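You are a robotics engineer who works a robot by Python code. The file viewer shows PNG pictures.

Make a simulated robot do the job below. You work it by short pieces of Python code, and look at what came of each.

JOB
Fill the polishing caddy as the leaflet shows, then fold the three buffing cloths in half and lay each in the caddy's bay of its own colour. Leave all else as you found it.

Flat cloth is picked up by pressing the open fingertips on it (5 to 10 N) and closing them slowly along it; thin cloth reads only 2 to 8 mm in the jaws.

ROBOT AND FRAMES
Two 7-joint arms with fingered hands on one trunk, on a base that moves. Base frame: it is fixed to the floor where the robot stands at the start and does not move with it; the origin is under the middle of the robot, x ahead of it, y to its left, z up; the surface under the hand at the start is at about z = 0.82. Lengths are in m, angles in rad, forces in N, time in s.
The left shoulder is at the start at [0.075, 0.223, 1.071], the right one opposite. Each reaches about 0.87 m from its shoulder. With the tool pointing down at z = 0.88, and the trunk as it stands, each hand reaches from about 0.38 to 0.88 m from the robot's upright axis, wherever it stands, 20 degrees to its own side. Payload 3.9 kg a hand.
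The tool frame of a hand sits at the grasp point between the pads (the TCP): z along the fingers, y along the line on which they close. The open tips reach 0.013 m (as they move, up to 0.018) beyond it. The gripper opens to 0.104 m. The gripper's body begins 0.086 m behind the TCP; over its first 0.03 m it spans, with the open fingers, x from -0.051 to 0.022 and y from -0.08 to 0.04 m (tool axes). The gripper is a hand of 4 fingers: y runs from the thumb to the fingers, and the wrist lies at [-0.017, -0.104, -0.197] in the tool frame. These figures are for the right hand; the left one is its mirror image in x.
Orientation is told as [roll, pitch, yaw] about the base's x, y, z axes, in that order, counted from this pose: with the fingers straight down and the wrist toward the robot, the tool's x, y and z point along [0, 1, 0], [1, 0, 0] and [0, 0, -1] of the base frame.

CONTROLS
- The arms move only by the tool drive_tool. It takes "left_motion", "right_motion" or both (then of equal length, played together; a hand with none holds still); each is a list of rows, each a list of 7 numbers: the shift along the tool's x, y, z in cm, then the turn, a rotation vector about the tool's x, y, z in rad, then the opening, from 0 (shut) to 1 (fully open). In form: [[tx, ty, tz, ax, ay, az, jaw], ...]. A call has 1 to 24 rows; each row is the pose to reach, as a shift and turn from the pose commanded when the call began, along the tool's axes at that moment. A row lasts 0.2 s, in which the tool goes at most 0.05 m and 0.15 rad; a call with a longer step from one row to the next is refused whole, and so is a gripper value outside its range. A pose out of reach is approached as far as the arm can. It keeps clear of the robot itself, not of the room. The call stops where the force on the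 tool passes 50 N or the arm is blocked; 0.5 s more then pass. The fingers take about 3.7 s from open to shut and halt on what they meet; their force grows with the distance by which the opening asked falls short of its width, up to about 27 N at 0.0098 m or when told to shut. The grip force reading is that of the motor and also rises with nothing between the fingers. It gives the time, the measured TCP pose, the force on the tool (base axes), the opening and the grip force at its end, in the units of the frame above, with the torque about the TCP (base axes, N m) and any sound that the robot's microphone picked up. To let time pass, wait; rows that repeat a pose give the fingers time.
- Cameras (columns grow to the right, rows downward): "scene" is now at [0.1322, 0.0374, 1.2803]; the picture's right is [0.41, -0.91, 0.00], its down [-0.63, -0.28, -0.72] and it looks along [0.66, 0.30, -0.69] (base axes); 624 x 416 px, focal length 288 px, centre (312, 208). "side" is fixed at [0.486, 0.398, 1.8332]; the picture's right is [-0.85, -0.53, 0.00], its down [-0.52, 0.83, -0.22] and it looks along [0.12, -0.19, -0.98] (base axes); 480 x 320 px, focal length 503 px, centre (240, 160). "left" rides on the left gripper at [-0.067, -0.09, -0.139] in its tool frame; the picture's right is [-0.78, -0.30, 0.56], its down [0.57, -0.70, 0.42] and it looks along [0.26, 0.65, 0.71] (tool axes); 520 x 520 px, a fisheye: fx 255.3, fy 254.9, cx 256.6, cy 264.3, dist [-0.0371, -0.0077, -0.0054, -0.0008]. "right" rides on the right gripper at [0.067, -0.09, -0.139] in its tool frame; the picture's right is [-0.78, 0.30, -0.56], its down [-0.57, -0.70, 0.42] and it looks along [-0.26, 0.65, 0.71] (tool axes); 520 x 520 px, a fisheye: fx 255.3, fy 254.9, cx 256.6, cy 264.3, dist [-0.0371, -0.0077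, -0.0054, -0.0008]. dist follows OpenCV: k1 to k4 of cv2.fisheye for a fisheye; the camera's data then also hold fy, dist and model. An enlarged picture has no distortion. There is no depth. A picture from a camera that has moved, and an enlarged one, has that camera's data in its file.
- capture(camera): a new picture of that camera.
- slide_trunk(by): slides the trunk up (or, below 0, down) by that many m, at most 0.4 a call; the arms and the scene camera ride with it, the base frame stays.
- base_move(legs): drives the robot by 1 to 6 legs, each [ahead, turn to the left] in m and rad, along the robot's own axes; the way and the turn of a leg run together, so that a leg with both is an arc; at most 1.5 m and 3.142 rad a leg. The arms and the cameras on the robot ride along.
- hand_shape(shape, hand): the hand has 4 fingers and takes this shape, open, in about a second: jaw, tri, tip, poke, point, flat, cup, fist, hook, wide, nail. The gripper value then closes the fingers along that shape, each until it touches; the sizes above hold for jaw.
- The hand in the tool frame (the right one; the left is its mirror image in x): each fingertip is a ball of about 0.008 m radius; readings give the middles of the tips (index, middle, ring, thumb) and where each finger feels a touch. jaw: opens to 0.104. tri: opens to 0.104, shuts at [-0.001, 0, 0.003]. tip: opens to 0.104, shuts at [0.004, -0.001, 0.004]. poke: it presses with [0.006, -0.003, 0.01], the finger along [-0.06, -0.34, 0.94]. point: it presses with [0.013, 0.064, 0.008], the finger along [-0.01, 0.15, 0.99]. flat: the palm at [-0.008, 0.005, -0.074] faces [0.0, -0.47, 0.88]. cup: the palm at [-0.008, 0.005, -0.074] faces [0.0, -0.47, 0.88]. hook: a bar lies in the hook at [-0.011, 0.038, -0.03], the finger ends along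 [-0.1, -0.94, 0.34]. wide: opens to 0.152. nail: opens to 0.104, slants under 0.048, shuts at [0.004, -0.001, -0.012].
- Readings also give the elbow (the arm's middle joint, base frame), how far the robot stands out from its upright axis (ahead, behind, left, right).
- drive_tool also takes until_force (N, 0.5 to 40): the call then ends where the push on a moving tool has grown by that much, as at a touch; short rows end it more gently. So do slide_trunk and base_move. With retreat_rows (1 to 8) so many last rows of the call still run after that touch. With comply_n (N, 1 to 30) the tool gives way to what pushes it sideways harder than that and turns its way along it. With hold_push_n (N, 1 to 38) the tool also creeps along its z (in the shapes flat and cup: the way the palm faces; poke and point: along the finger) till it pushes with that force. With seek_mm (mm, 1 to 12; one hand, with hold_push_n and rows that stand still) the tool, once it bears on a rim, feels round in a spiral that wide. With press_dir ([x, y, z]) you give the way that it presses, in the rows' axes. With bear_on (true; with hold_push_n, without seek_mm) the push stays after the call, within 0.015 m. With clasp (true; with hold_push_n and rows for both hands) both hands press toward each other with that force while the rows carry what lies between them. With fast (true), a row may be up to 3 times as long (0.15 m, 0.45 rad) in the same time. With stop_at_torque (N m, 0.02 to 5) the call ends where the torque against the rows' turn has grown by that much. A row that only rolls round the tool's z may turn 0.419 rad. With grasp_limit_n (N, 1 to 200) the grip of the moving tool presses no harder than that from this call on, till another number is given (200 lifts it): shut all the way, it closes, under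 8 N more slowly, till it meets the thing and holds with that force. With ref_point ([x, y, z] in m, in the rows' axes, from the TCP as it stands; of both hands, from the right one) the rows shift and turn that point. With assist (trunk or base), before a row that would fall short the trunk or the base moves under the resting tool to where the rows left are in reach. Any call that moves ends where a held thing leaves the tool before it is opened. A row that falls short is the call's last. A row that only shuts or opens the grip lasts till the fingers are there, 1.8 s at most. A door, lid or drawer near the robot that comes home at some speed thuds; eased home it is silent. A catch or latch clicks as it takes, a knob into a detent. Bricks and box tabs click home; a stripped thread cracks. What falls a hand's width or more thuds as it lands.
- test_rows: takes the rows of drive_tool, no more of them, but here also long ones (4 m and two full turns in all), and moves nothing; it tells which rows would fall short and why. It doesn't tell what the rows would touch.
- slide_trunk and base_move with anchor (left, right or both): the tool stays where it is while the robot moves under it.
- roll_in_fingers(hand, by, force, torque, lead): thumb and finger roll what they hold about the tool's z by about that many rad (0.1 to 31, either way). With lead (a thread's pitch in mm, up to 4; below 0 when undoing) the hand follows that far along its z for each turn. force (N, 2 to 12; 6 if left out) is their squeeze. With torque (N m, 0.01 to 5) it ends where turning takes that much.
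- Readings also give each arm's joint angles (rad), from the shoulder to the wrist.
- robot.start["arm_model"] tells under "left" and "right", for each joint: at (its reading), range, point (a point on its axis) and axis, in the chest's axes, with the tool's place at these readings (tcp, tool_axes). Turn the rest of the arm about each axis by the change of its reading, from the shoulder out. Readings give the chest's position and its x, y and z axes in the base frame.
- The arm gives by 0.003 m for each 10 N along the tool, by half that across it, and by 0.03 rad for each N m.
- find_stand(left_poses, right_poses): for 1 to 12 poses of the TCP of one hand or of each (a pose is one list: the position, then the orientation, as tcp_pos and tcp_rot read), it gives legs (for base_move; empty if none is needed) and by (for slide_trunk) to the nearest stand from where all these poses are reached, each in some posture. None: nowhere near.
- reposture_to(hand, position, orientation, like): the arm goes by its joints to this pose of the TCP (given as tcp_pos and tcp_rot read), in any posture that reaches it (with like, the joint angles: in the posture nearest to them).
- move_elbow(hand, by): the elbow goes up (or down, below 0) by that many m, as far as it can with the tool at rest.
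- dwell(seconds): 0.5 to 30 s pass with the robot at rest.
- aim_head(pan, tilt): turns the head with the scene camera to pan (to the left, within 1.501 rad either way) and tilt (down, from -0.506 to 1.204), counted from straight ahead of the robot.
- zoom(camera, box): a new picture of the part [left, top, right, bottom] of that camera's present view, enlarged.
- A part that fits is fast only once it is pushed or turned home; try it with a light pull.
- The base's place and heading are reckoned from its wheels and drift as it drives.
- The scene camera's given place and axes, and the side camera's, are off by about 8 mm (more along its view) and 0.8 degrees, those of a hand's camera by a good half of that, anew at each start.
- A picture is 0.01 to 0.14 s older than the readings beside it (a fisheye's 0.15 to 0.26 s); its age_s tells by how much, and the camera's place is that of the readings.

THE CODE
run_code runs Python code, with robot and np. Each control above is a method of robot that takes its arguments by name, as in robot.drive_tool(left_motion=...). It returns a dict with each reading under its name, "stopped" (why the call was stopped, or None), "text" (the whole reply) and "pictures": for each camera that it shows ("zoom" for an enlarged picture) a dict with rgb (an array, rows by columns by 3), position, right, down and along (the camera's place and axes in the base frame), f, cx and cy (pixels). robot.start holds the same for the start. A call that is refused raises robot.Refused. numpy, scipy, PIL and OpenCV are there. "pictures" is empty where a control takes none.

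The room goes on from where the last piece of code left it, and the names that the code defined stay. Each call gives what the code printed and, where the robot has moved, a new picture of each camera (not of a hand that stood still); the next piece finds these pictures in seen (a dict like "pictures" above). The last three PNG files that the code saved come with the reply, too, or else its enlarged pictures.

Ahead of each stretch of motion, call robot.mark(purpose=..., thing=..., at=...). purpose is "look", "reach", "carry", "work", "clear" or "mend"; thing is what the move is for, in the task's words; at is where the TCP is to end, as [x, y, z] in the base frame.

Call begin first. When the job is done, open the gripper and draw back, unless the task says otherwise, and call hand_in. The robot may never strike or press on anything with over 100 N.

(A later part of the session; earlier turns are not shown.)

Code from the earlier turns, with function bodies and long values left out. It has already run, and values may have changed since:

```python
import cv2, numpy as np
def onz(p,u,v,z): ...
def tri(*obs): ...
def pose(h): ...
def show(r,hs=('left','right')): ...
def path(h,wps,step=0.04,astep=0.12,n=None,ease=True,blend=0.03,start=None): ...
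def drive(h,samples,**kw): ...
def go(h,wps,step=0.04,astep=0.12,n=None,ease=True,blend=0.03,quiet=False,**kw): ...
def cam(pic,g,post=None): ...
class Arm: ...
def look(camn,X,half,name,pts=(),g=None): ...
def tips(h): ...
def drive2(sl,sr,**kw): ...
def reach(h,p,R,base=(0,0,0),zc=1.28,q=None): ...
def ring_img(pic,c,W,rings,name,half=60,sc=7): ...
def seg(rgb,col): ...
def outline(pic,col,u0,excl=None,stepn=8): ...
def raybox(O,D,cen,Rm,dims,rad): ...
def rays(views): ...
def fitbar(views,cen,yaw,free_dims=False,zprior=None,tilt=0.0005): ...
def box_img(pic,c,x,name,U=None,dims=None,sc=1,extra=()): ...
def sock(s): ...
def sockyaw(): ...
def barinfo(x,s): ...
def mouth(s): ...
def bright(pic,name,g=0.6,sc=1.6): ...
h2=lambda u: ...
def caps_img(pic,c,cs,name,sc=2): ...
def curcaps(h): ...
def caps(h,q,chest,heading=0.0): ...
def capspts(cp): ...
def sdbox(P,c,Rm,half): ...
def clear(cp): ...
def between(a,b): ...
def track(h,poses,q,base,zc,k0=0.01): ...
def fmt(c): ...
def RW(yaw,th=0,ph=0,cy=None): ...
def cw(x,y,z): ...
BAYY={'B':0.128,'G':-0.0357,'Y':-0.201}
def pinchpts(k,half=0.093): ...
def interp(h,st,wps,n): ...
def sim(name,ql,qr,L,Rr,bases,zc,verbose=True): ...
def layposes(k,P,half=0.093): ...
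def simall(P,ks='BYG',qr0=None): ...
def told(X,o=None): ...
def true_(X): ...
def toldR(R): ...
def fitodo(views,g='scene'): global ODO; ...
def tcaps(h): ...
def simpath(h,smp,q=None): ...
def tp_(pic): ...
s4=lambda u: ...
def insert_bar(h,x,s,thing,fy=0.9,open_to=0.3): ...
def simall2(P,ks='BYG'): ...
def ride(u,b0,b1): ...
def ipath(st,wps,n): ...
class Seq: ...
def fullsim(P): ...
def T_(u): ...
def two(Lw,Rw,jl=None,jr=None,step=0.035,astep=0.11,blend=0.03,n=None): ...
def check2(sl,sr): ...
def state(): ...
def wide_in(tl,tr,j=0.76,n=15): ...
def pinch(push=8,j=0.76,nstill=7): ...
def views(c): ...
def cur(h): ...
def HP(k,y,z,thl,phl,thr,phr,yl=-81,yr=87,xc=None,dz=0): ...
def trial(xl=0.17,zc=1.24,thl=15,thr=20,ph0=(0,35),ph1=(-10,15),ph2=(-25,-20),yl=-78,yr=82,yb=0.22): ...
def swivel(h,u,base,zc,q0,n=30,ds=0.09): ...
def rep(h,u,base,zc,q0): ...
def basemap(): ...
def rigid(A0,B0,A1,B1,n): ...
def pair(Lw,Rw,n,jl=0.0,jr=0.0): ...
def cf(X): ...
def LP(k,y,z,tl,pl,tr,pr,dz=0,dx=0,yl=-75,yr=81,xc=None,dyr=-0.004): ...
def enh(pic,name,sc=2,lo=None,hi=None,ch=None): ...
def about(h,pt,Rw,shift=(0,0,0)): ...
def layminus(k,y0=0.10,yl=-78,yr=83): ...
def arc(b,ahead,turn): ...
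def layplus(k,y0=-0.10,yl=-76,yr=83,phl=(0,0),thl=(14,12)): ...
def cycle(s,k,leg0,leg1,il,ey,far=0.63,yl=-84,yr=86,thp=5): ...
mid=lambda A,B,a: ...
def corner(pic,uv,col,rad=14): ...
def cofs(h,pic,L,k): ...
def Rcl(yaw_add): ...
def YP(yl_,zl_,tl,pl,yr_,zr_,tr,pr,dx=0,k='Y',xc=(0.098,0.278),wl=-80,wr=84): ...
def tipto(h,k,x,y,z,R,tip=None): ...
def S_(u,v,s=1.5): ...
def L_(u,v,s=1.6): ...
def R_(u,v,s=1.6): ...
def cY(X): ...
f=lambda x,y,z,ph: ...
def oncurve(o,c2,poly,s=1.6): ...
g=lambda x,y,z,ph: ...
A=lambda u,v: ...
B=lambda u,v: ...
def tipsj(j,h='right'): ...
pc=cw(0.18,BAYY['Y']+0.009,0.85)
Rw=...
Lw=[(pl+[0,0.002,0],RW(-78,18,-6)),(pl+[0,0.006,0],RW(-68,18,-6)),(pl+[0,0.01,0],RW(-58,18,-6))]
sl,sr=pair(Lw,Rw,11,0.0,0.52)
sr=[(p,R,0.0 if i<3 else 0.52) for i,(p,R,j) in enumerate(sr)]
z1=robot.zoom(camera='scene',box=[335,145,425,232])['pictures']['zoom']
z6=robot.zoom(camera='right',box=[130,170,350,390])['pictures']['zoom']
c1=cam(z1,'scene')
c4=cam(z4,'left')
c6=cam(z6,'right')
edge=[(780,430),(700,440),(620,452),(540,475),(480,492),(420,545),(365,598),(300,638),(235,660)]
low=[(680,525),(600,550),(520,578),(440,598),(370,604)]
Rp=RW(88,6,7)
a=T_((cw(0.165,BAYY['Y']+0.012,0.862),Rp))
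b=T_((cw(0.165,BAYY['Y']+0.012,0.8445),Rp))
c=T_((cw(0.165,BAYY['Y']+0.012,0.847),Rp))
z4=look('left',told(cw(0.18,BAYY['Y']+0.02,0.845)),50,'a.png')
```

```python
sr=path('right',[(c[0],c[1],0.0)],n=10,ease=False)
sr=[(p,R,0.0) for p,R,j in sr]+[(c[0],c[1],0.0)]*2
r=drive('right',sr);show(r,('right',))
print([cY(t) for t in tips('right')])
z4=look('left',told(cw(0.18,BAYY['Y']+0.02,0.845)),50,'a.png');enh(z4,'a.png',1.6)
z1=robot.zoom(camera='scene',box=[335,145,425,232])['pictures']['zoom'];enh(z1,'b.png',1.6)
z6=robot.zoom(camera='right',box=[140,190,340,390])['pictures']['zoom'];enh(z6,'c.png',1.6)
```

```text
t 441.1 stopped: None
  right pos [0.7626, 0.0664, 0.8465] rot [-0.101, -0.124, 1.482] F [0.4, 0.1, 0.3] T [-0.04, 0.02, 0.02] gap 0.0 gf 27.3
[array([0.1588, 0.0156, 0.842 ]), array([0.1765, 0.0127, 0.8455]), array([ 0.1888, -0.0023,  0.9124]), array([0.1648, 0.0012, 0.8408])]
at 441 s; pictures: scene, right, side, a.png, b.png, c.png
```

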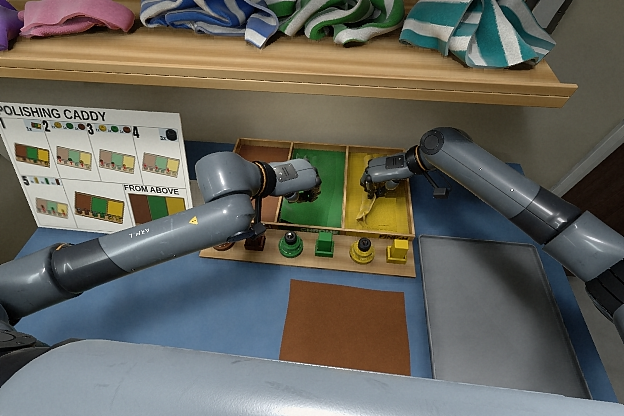

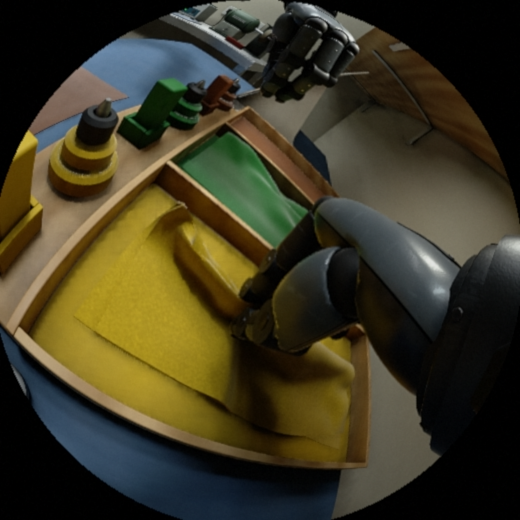

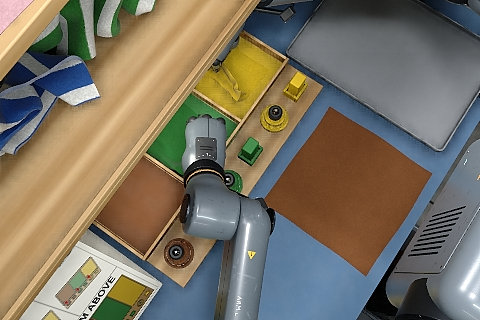

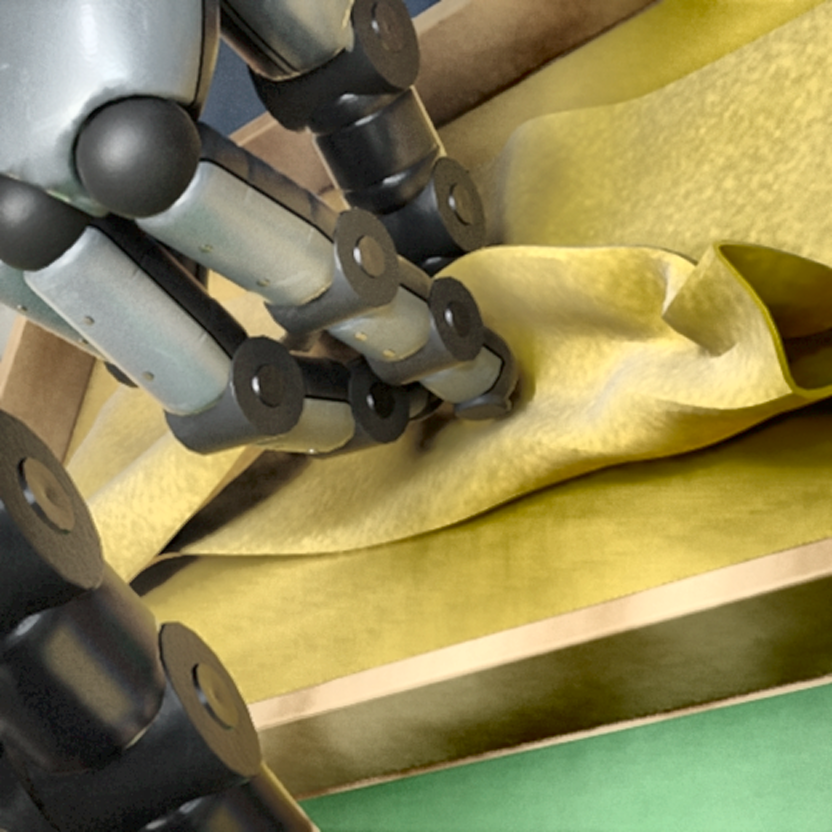

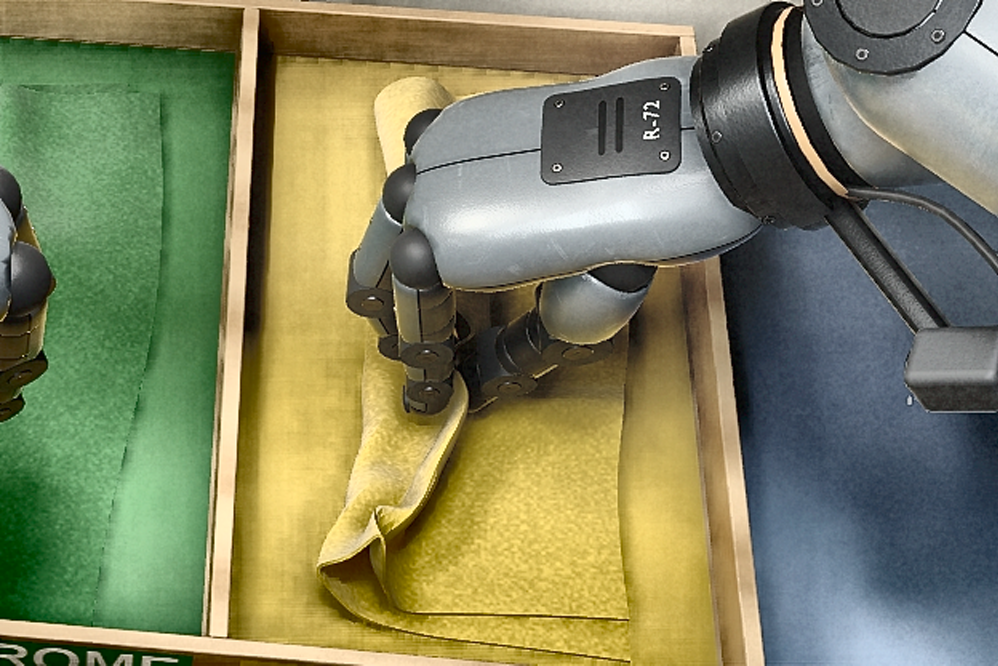

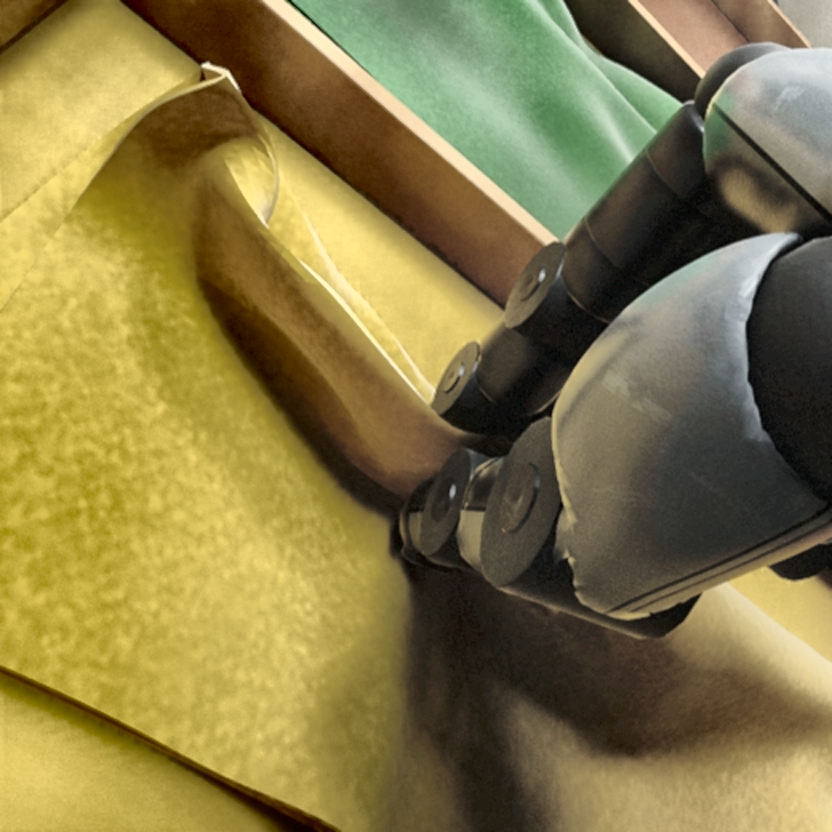

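```python
q=lambda y,z,ph,x=0.165:T_((cw(x,BAYY['Y']+y,z),RW(88,6,ph)))
W=[q(0.018,0.863,8),q(0.034,0.875,10),q(0.052,0.876,13)]
r=go('right',[(w[0],w[1],0) for w in W],n=8,blend=0.006)
print([cY(t) for t in tips('right')])
z4=look('left',told(cw(0.18,BAYY['Y']+0.03,0.845)),60,'a.png');enh(z4,'a.png',1.6)
z1=robot.zoom(camera='scene',box=[335,145,425,232])['pictures']['zoom'];enh(z1,'b.png',1.6)
z6=robot.zoom(camera='right',box=[110,170,370,430])['pictures']['zoom'];enh(z6,'c.png',1.6)
```

```text
t 443.2 stopped: None
  right pos [0.7648, 0.1067, 0.8764] rot [-0.093, -0.232, 1.487] F [0.6, 0.1, -0.1] T [-0.01, 0.04, 0.05] gap 0.0 gf 26.6
[array([0.1589, 0.0564, 0.8724]), array([0.1767, 0.0533, 0.8755]), array([0.1894, 0.0311, 0.9403]), array([0.165 , 0.0422, 0.8696])]
at 443 s; pictures: scene, right, side, a.png, b.png, c.png
```

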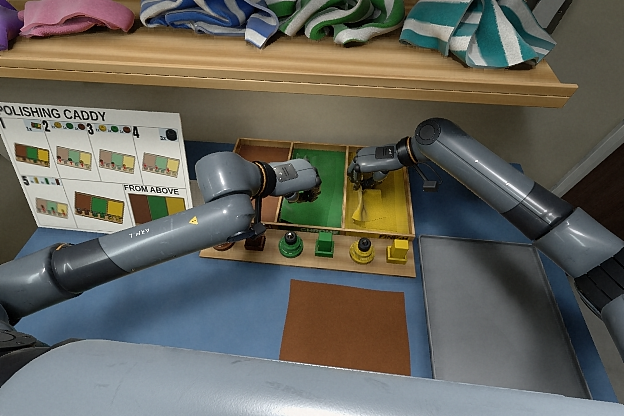

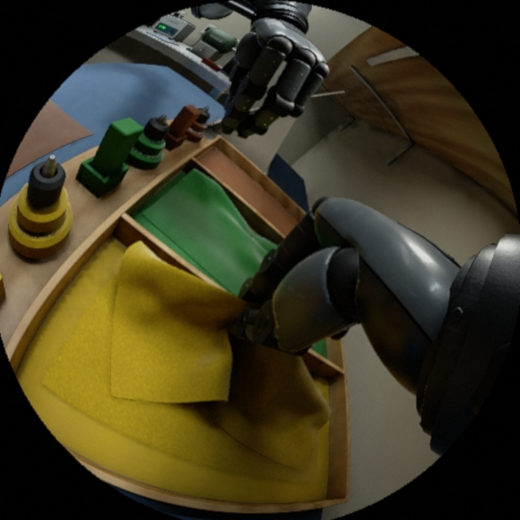

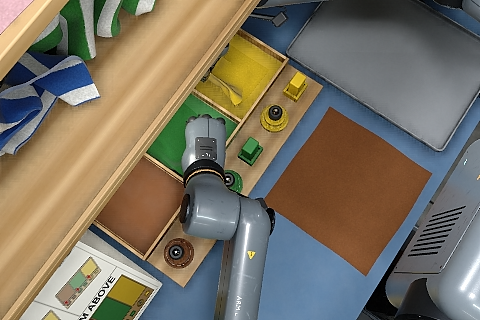

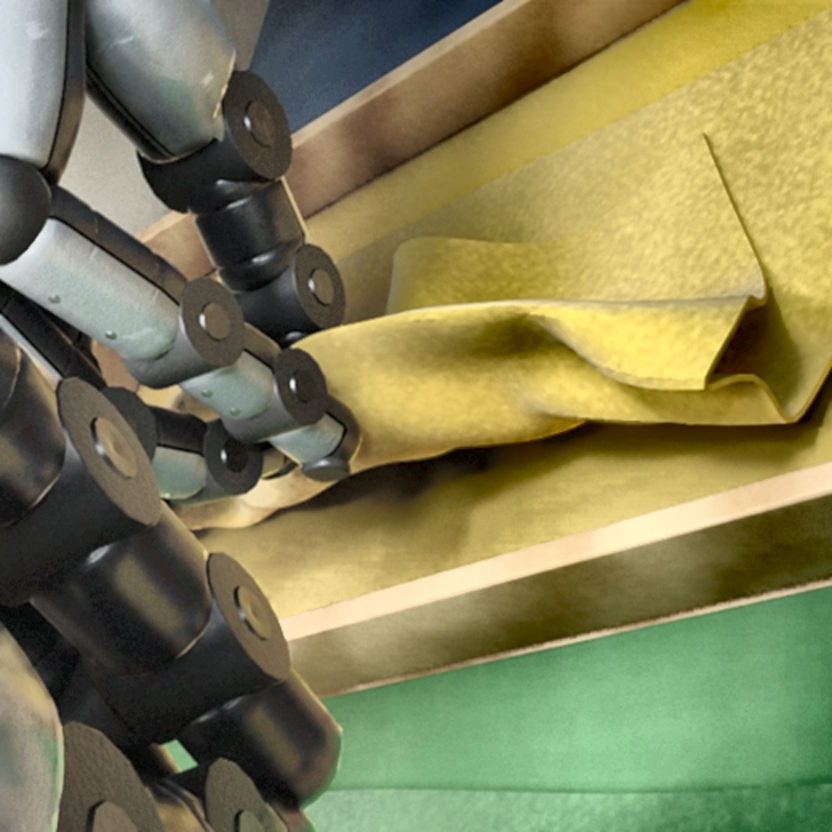

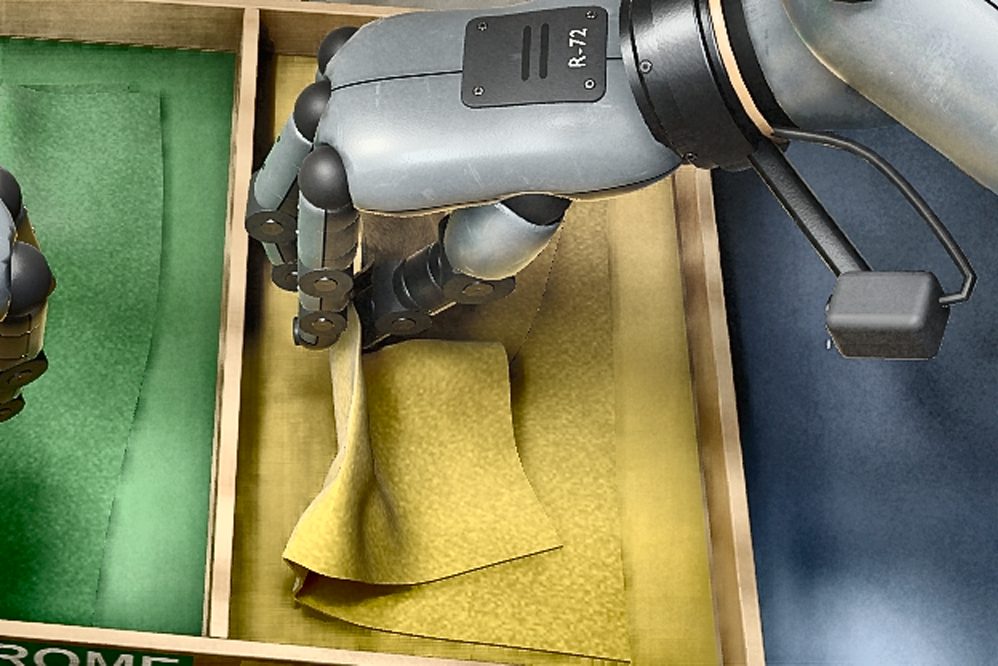

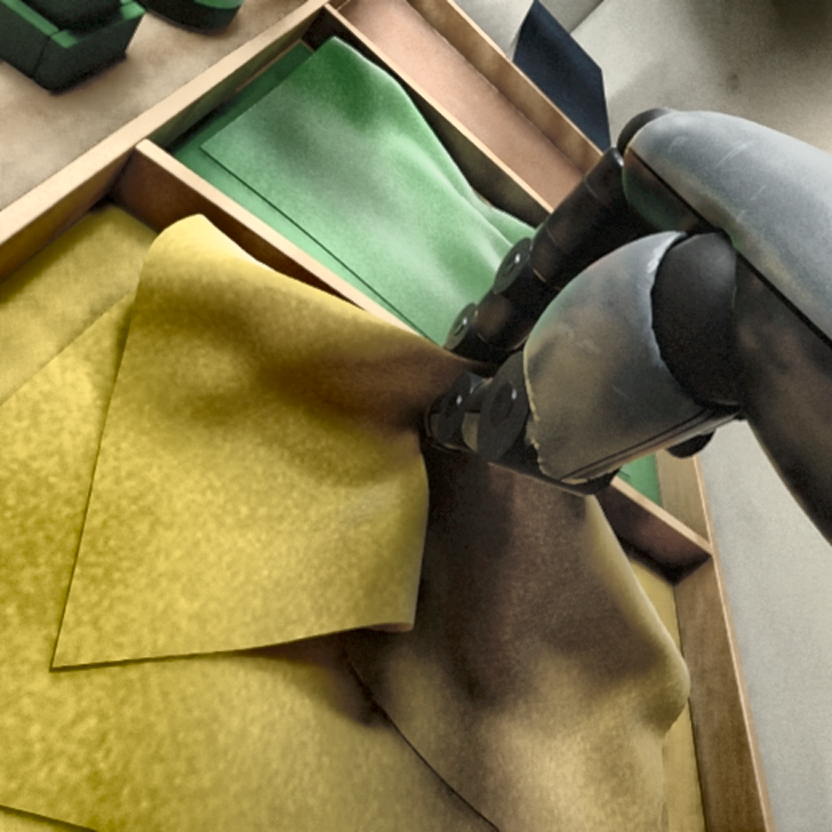

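```python
pl,Rl=cur('left')
Rw=[(cw(0.165,BAYY['Y']+0.056,0.868),RW(88,6,15)),(cw(0.165,BAYY['Y']+0.056,0.86),RW(88,6,16))]
Lw=[(pl+[0,0.005,0],RW(-48,18,-6)),(pl+[0,0.01,0],RW(-38,18,-6))]
sl,sr=pair(Lw,Rw,5,0.0,0.0)
if check2(sl,sr):
    r=drive2(sl,sr)
print([cY(t) for t in tips('right')])
z4=look('left',told(cw(0.2,BAYY['Y']+0.03,0.845)),70,'a.png');enh(z4,'a.png',2)
z1=robot.zoom(camera='scene',box=[335,145,425,232])['pictures']['zoom'];enh(z1,'b.png',1.6)
z6=robot.zoom(camera='right',box=[110,200,370,460])['pictures']['zoom'];enh(z6,'c.png',1.6)
```

```text
model    err 0.000 0.000 marg 0.20 0.98 Lrow 0.048(thumb) Rwalls 0.013(thumb)
      [ 0.11  0.83 -0.72  2.31  0.18 -0.88  0.48] [ 0.66  0.67 -0.75  1.49  1.67 -0.95 -1.11]
5 every row is in reach
t 444.7 stopped: None
  left pos [0.6749, 0.2395, 0.9398] rot [0.106, -0.313, -0.709] F [0.3, -0.2, 0.3] T [0.08, 0.05, -0.03] gap 0.0 gf 3.0
  right pos [0.7644, 0.1105, 0.8609] rot [-0.092, -0.284, 1.478] F [0.2, 0.4, -0.1] T [-0.04, 0.01, 0.01] gap 0.0 gf 26.7
[array([0.1584, 0.0604, 0.8571]), array([0.1761, 0.057 , 0.86  ]), array([0.1885, 0.0314, 0.9237]), array([0.1644, 0.0464, 0.8536])]
at 445 s; pictures: scene, right, left, side, a.png, b.png, c.png
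```

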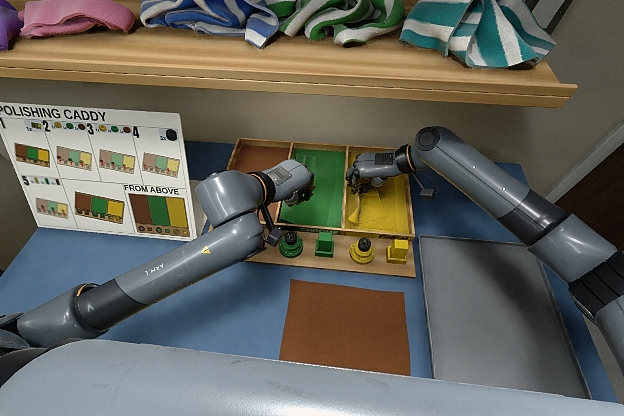

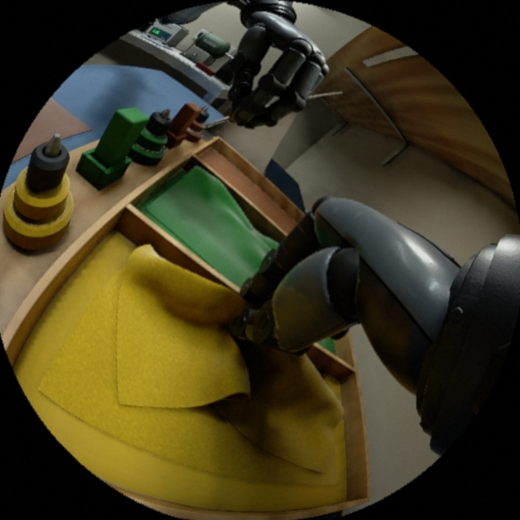

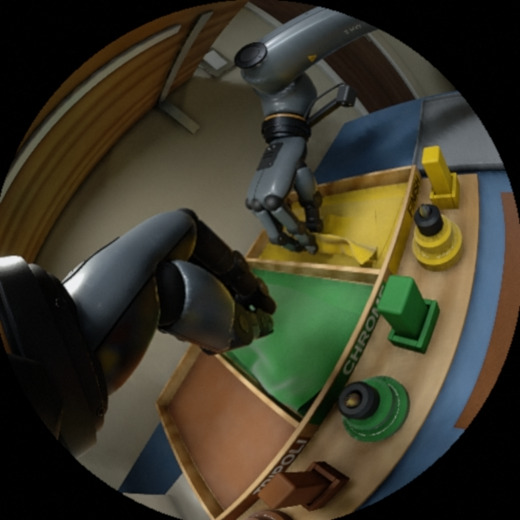

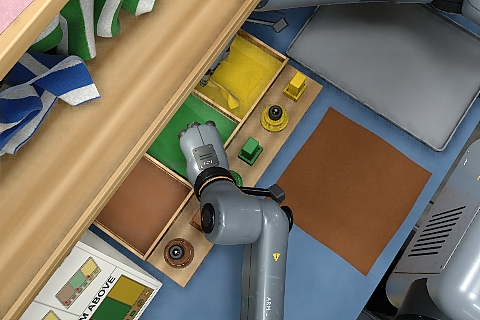

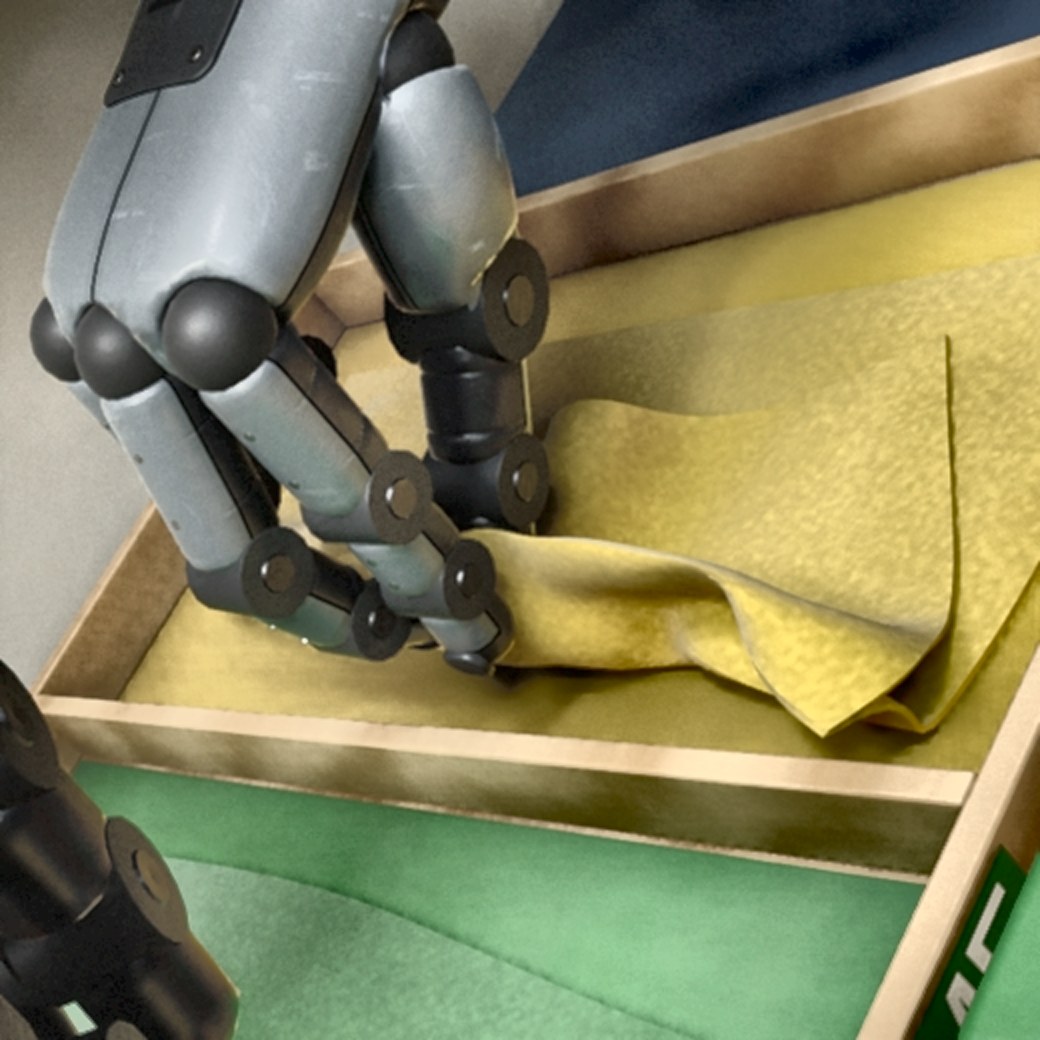

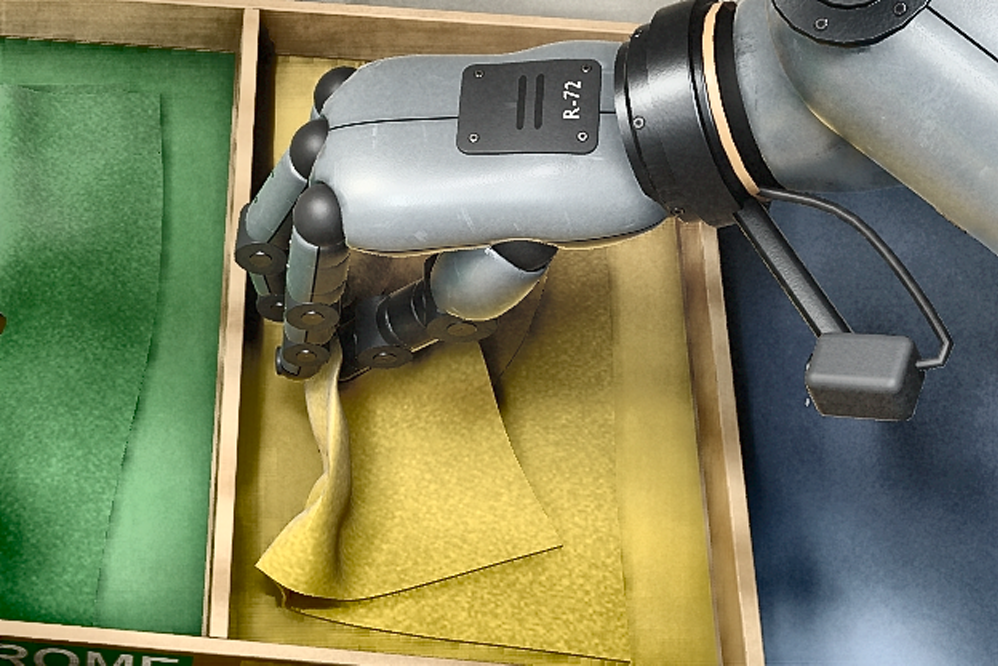

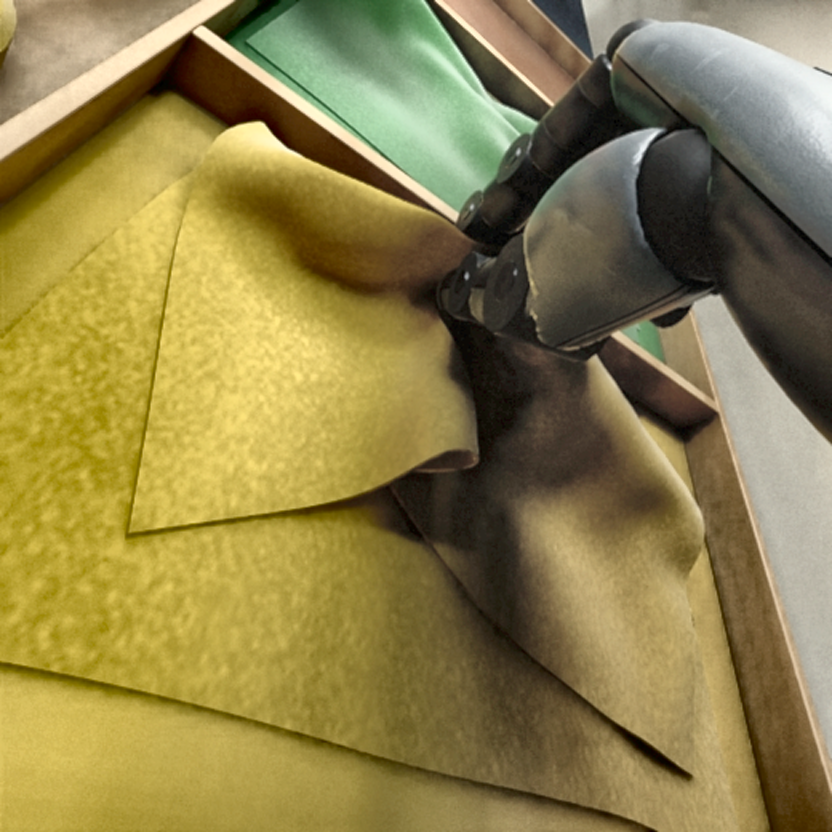

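```python
q=lambda y,z,ph,x=0.165,th=6:T_((cw(x,BAYY['Y']+y,z),RW(88,th,ph)))
w=q(0.043,0.862,15)
sr=[(p,R,0.25) for p,R,j in path('right',[(w[0],w[1],0.25)],n=5,ease=False)]
r=drive('right',sr);show(r,('right',))
W=[q(0.04,0.895,12,0.168),q(0.02,0.905,9,0.22,10),q(0.005,0.895,8,0.27,12)]
sr=path('right',[(W[0][0],W[0][1],0.3),(W[1][0],W[1][1],0.5),(W[2][0],W[2][1],0.55)],n=8,blend=0.012)
pl,Rl=pose('left')
if check2([(pl,Rl,0)]*len(sr),sr):
    r=drive('right',sr);show(r,('right',))
z4=look('left',told(cw(0.2,BAYY['Y']+0.03,0.845)),70,'a.png');enh(z4,'a.png',2)
z1=robot.zoom(camera='scene',box=[335,145,425,232])['pictures']['zoom'];enh(z1,'b.png',1.8)
z6=robot.zoom(camera='right',box=[60,130,360,430])['pictures']['zoom'];enh(z6,'c.png',1.6)
```

```text
t 446.0 stopped: None
  right pos [0.7643, 0.0974, 0.8615] rot [-0.094, -0.267, 1.489] F [0.2, 0.6, 0.0] T [-0.06, 0.01, 0.01] gap 0.0263 gf 0.1
model    err 0.000 0.000 marg 0.20 0.95 Lrow 0.048(thumb) Rshelf 0.028(j6) Rwalls 0.027(thumb)
      [ 0.1   0.82 -0.71  2.31  0.18 -0.88  0.48] [ 0.93  0.58 -0.75  1.08  1.67 -1.06 -1.27]
8 every row is in reach
t 448.1 stopped: None
  right pos [0.8658, 0.0547, 0.8948] rot [-0.207, -0.143, 1.487] F [0.3, 0.3, 0.0] T [-0.03, 0.01, 0.01] gap 0.0565 gf 0.1
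at 448 s; pictures: scene, right, side, a.png, b.png, c.png
```

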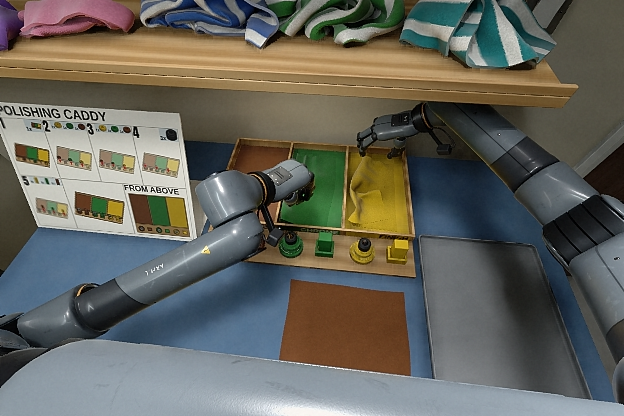

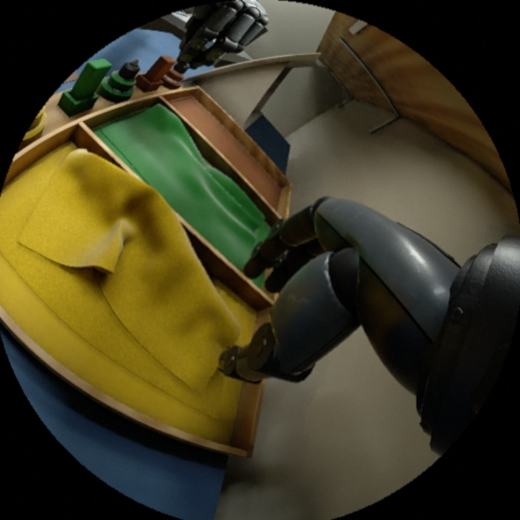

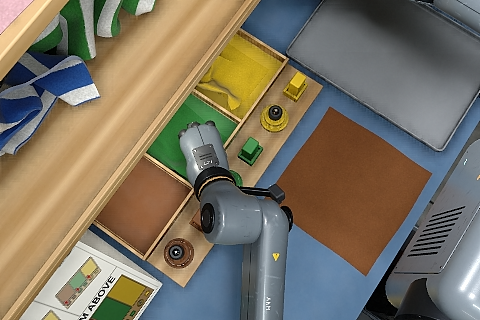

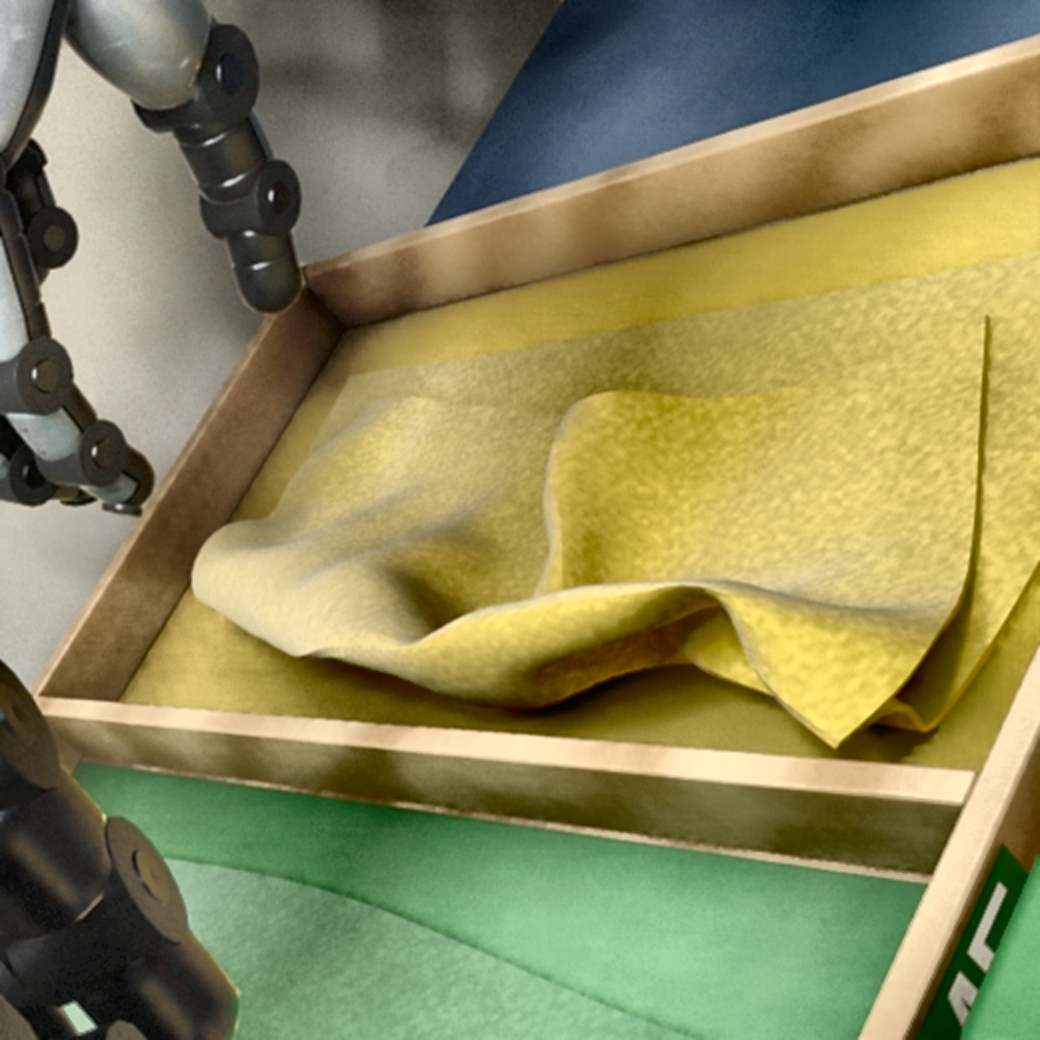

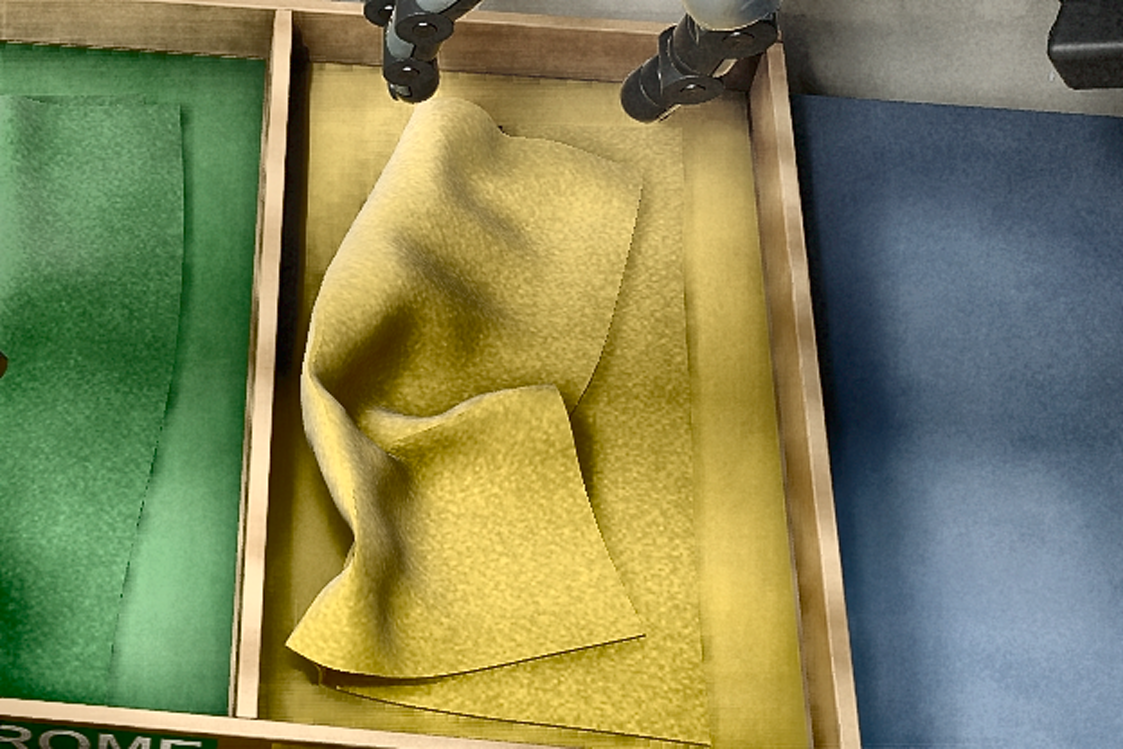

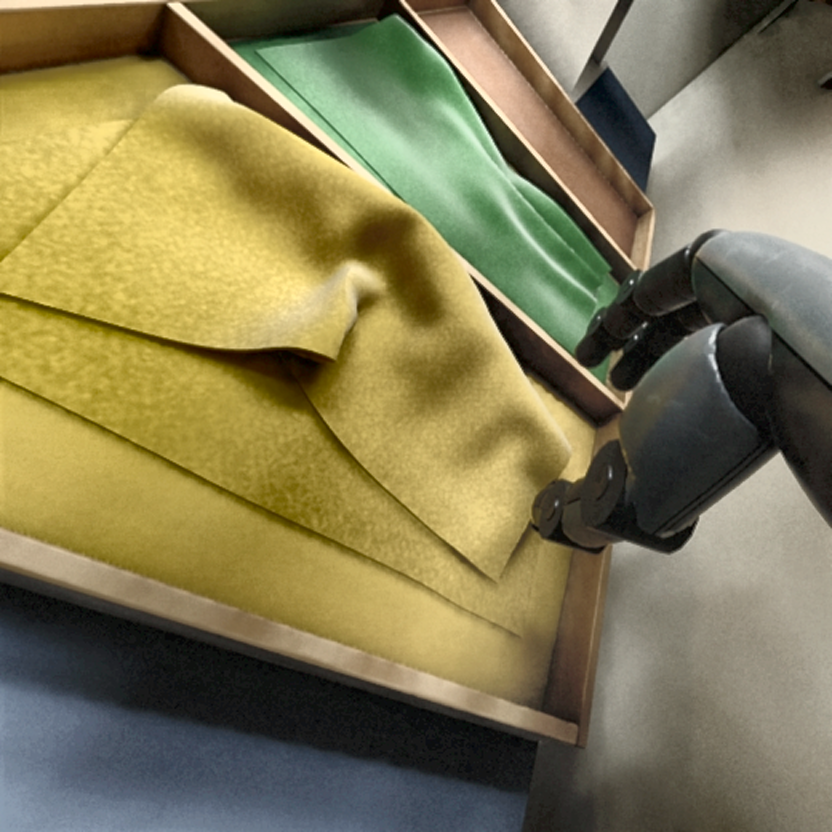

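```python
c1=cam(z1,'scene');c4=cam(z4,'left');c6=cam(z6,'right')
S=lambda u,v:(c1,u/1.8,v/1.8);L=lambda u,v:(c4,u/2,v/2);Q=lambda u,v:(c6,u/1.6,v/1.6)
for nm,o in dict(topNear=(S(645,636),L(987,316)),flute=(S(555,385),L(590,395),Q(335,359)),topFar=(S(642,178),Q(498,581)),botFar=(S(684,127),Q(519,635)),neartip=(S(287,645),L(835,746))).items():
    X,res=tri(*o);print(nm,cY(X),res)
for uv in [(612,560),(590,500),(572,415),(600,360),(622,270)]: print('hem',cY(onz(*S(*uv),0.834)))
for uv in [(710,744),(700,550),(690,350)]: print('bot hem',cY(onz(*S(*uv),0.832)))
for uv in [(930,730),(770,692),(690,665),(620,678),(540,708),(450,700),(380,678),(300,656)]: print('crease foot',cY(onz(*L(*uv),0.833)))
```

```text
topNear [ 0.1039 -0.0315  0.8335] [0.0006 0.0006]
flute [ 0.1781 -0.0061  0.8523] [0.0024 0.0021 0.0007]
topFar [ 0.2931 -0.0401  0.8269] [0.0002 0.0002]
botFar [ 0.3137 -0.0552  0.8289] [0.0019 0.0019]
neartip [0.0831 0.073  0.8442] [0.0006 0.0006]
hem [ 0.129  -0.0229  0.834 ]
hem [ 0.1506 -0.0171  0.834 ]
hem [ 0.1829 -0.0125  0.834 ]
hem [ 0.2059 -0.0219  0.834 ]
hem [ 0.2445 -0.0302  0.834 ]
bot hem [ 0.0692 -0.0486  0.832 ]
bot hem [ 0.1368 -0.0496  0.832 ]
bot hem [ 0.2146 -0.0508  0.832 ]
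crease foot [0.0778 0.0618 0.833 ]
crease foot [0.1113 0.0557 0.833 ]
crease foot [0.1321 0.0503 0.833 ]
crease foot [0.1476 0.0539 0.833 ]
crease foot [0.1645 0.0622 0.833 ]
crease foot [0.1925 0.0615 0.833 ]
crease foot [0.2203 0.0565 0.833 ]
crease foot [0.2565 0.0508 0.833 ]
at 448 s; pictures: none, as the robot has not moved
```

```python
tl=np.array([-0.0073,0.0021,0.0037]);tp=np.array([0.0072,0.003,0.004])
def tm(h,x,y,z,R):
    t=tl if h=='left' else tp
    return (cw(x,BAYY['Y']+y,z)-R@t,R)
RL=RW(-80,13,-7);RRr=RW(86,11,-3)
Lw=[tm('left',0.105,0.07,0.935,RW(-62,16,-7)),tm('left',0.134,0.0,0.89,RL),tm('left',0.136,-0.007,0.855,RL),tm('left',0.136,-0.007,0.8415,RL)]
Rw=[tm('right',0.26,-0.005,0.89,RW(87,11,4)),tm('right',0.252,-0.018,0.875,RRr),tm('right',0.25,-0.021,0.855,RRr),tm('right',0.25,-0.021,0.8415,RRr)]
sl,sr=pair(Lw,Rw,13,0.0,0.0)
check2(sl,sr)
```

```text
model    err 0.000 0.000 marg 0.22 0.93 Lshelf 0.049(j6) Lrow 0.036(cam) Lwalls 0.003(thumb) Rshelf 0.028(j6) Rwalls 0.005(fing) LR 0.037(palm2/palm1)
      [ 0.81  0.47 -1.16  1.56  0.95 -0.65 -0.3 ] [ 0.9   0.6  -0.86  1.13  1.5  -1.02 -1.16]
13 every row is in reach
at 448 s; pictures: scene, side
```

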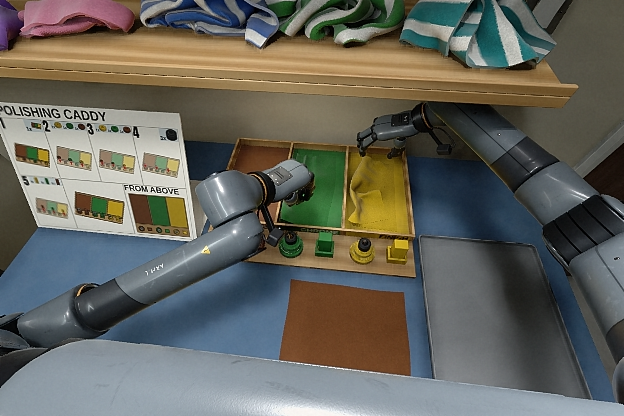

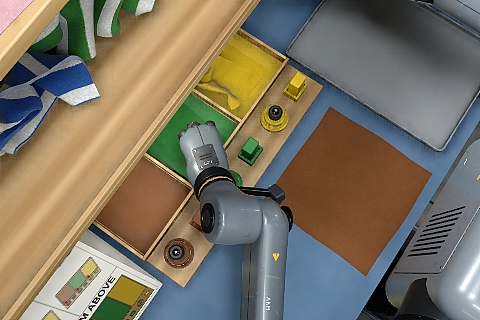

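```python
RL=RW(-80,13,1)
Lw=[tm('left',0.105,0.07,0.935,RW(-62,16,-4)),tm('left',0.134,-0.003,0.893,RL),tm('left',0.136,-0.008,0.855,RL),tm('left',0.136,-0.008,0.8415,RL)]
sl,sr=pair(Lw,Rw,14,0.0,0.0)
if check2(sl,sr):
    robot.mark(purpose='mend',thing='yellow cloth',at=sl[-1][0].tolist())
    r=drive2(sl,sr)
    print([cY(t) for t in tips('left')],[cY(t) for t in tips('right')])
    z1=robot.zoom(camera='scene',box=[335,145,425,232])['pictures']['zoom'];enh(z1,'b.png',1.8)
    z6=robot.zoom(camera='right',box=[40,110,340,410])['pictures']['zoom'];enh(z6,'c.png',1.6)
```

```text
model    err 0.000 0.000 marg 0.22 0.93 Lshelf 0.041(j6) Lrow 0.048(cam) Lwalls 0.006(fing) Rshelf 0.028(j6) Rwalls 0.005(fing) LR 0.035(palm2/palm1)
      [ 0.86  0.41 -1.17  1.53  0.87 -0.8  -0.25] [ 0.9   0.6  -0.86  1.13  1.5  -1.02 -1.16]
14 every row is in reach
t 451.3 stopped: None
  left pos [0.7387, 0.0509, 0.8458] rot [0.23, -0.019, -1.449] F [0.1, 0.0, 0.4] T [0.05, 0.0, -0.02] gap 0.0 gf 21.4
  right pos [0.8523, 0.0264, 0.8471] rot [-0.193, 0.035, 1.454] F [0.5, 0.1, 1.0] T [-0.08, 0.06, 0.03] gap 0.0 gf 3.0
[array([ 0.1368, -0.0104,  0.8398]), array([ 0.1537, -0.006 ,  0.845 ]), array([0.1566, 0.0049, 0.9098]), array([0.1417, 0.0012, 0.8435])] [array([ 0.2516, -0.0182,  0.8419]), array([ 0.2685, -0.0208,  0.8458]), array([ 0.2741, -0.0284,  0.9127]), array([ 0.2571, -0.0303,  0.8453])]
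at 451 s; pictures: scene, right, left, side, b.png, c.png
```

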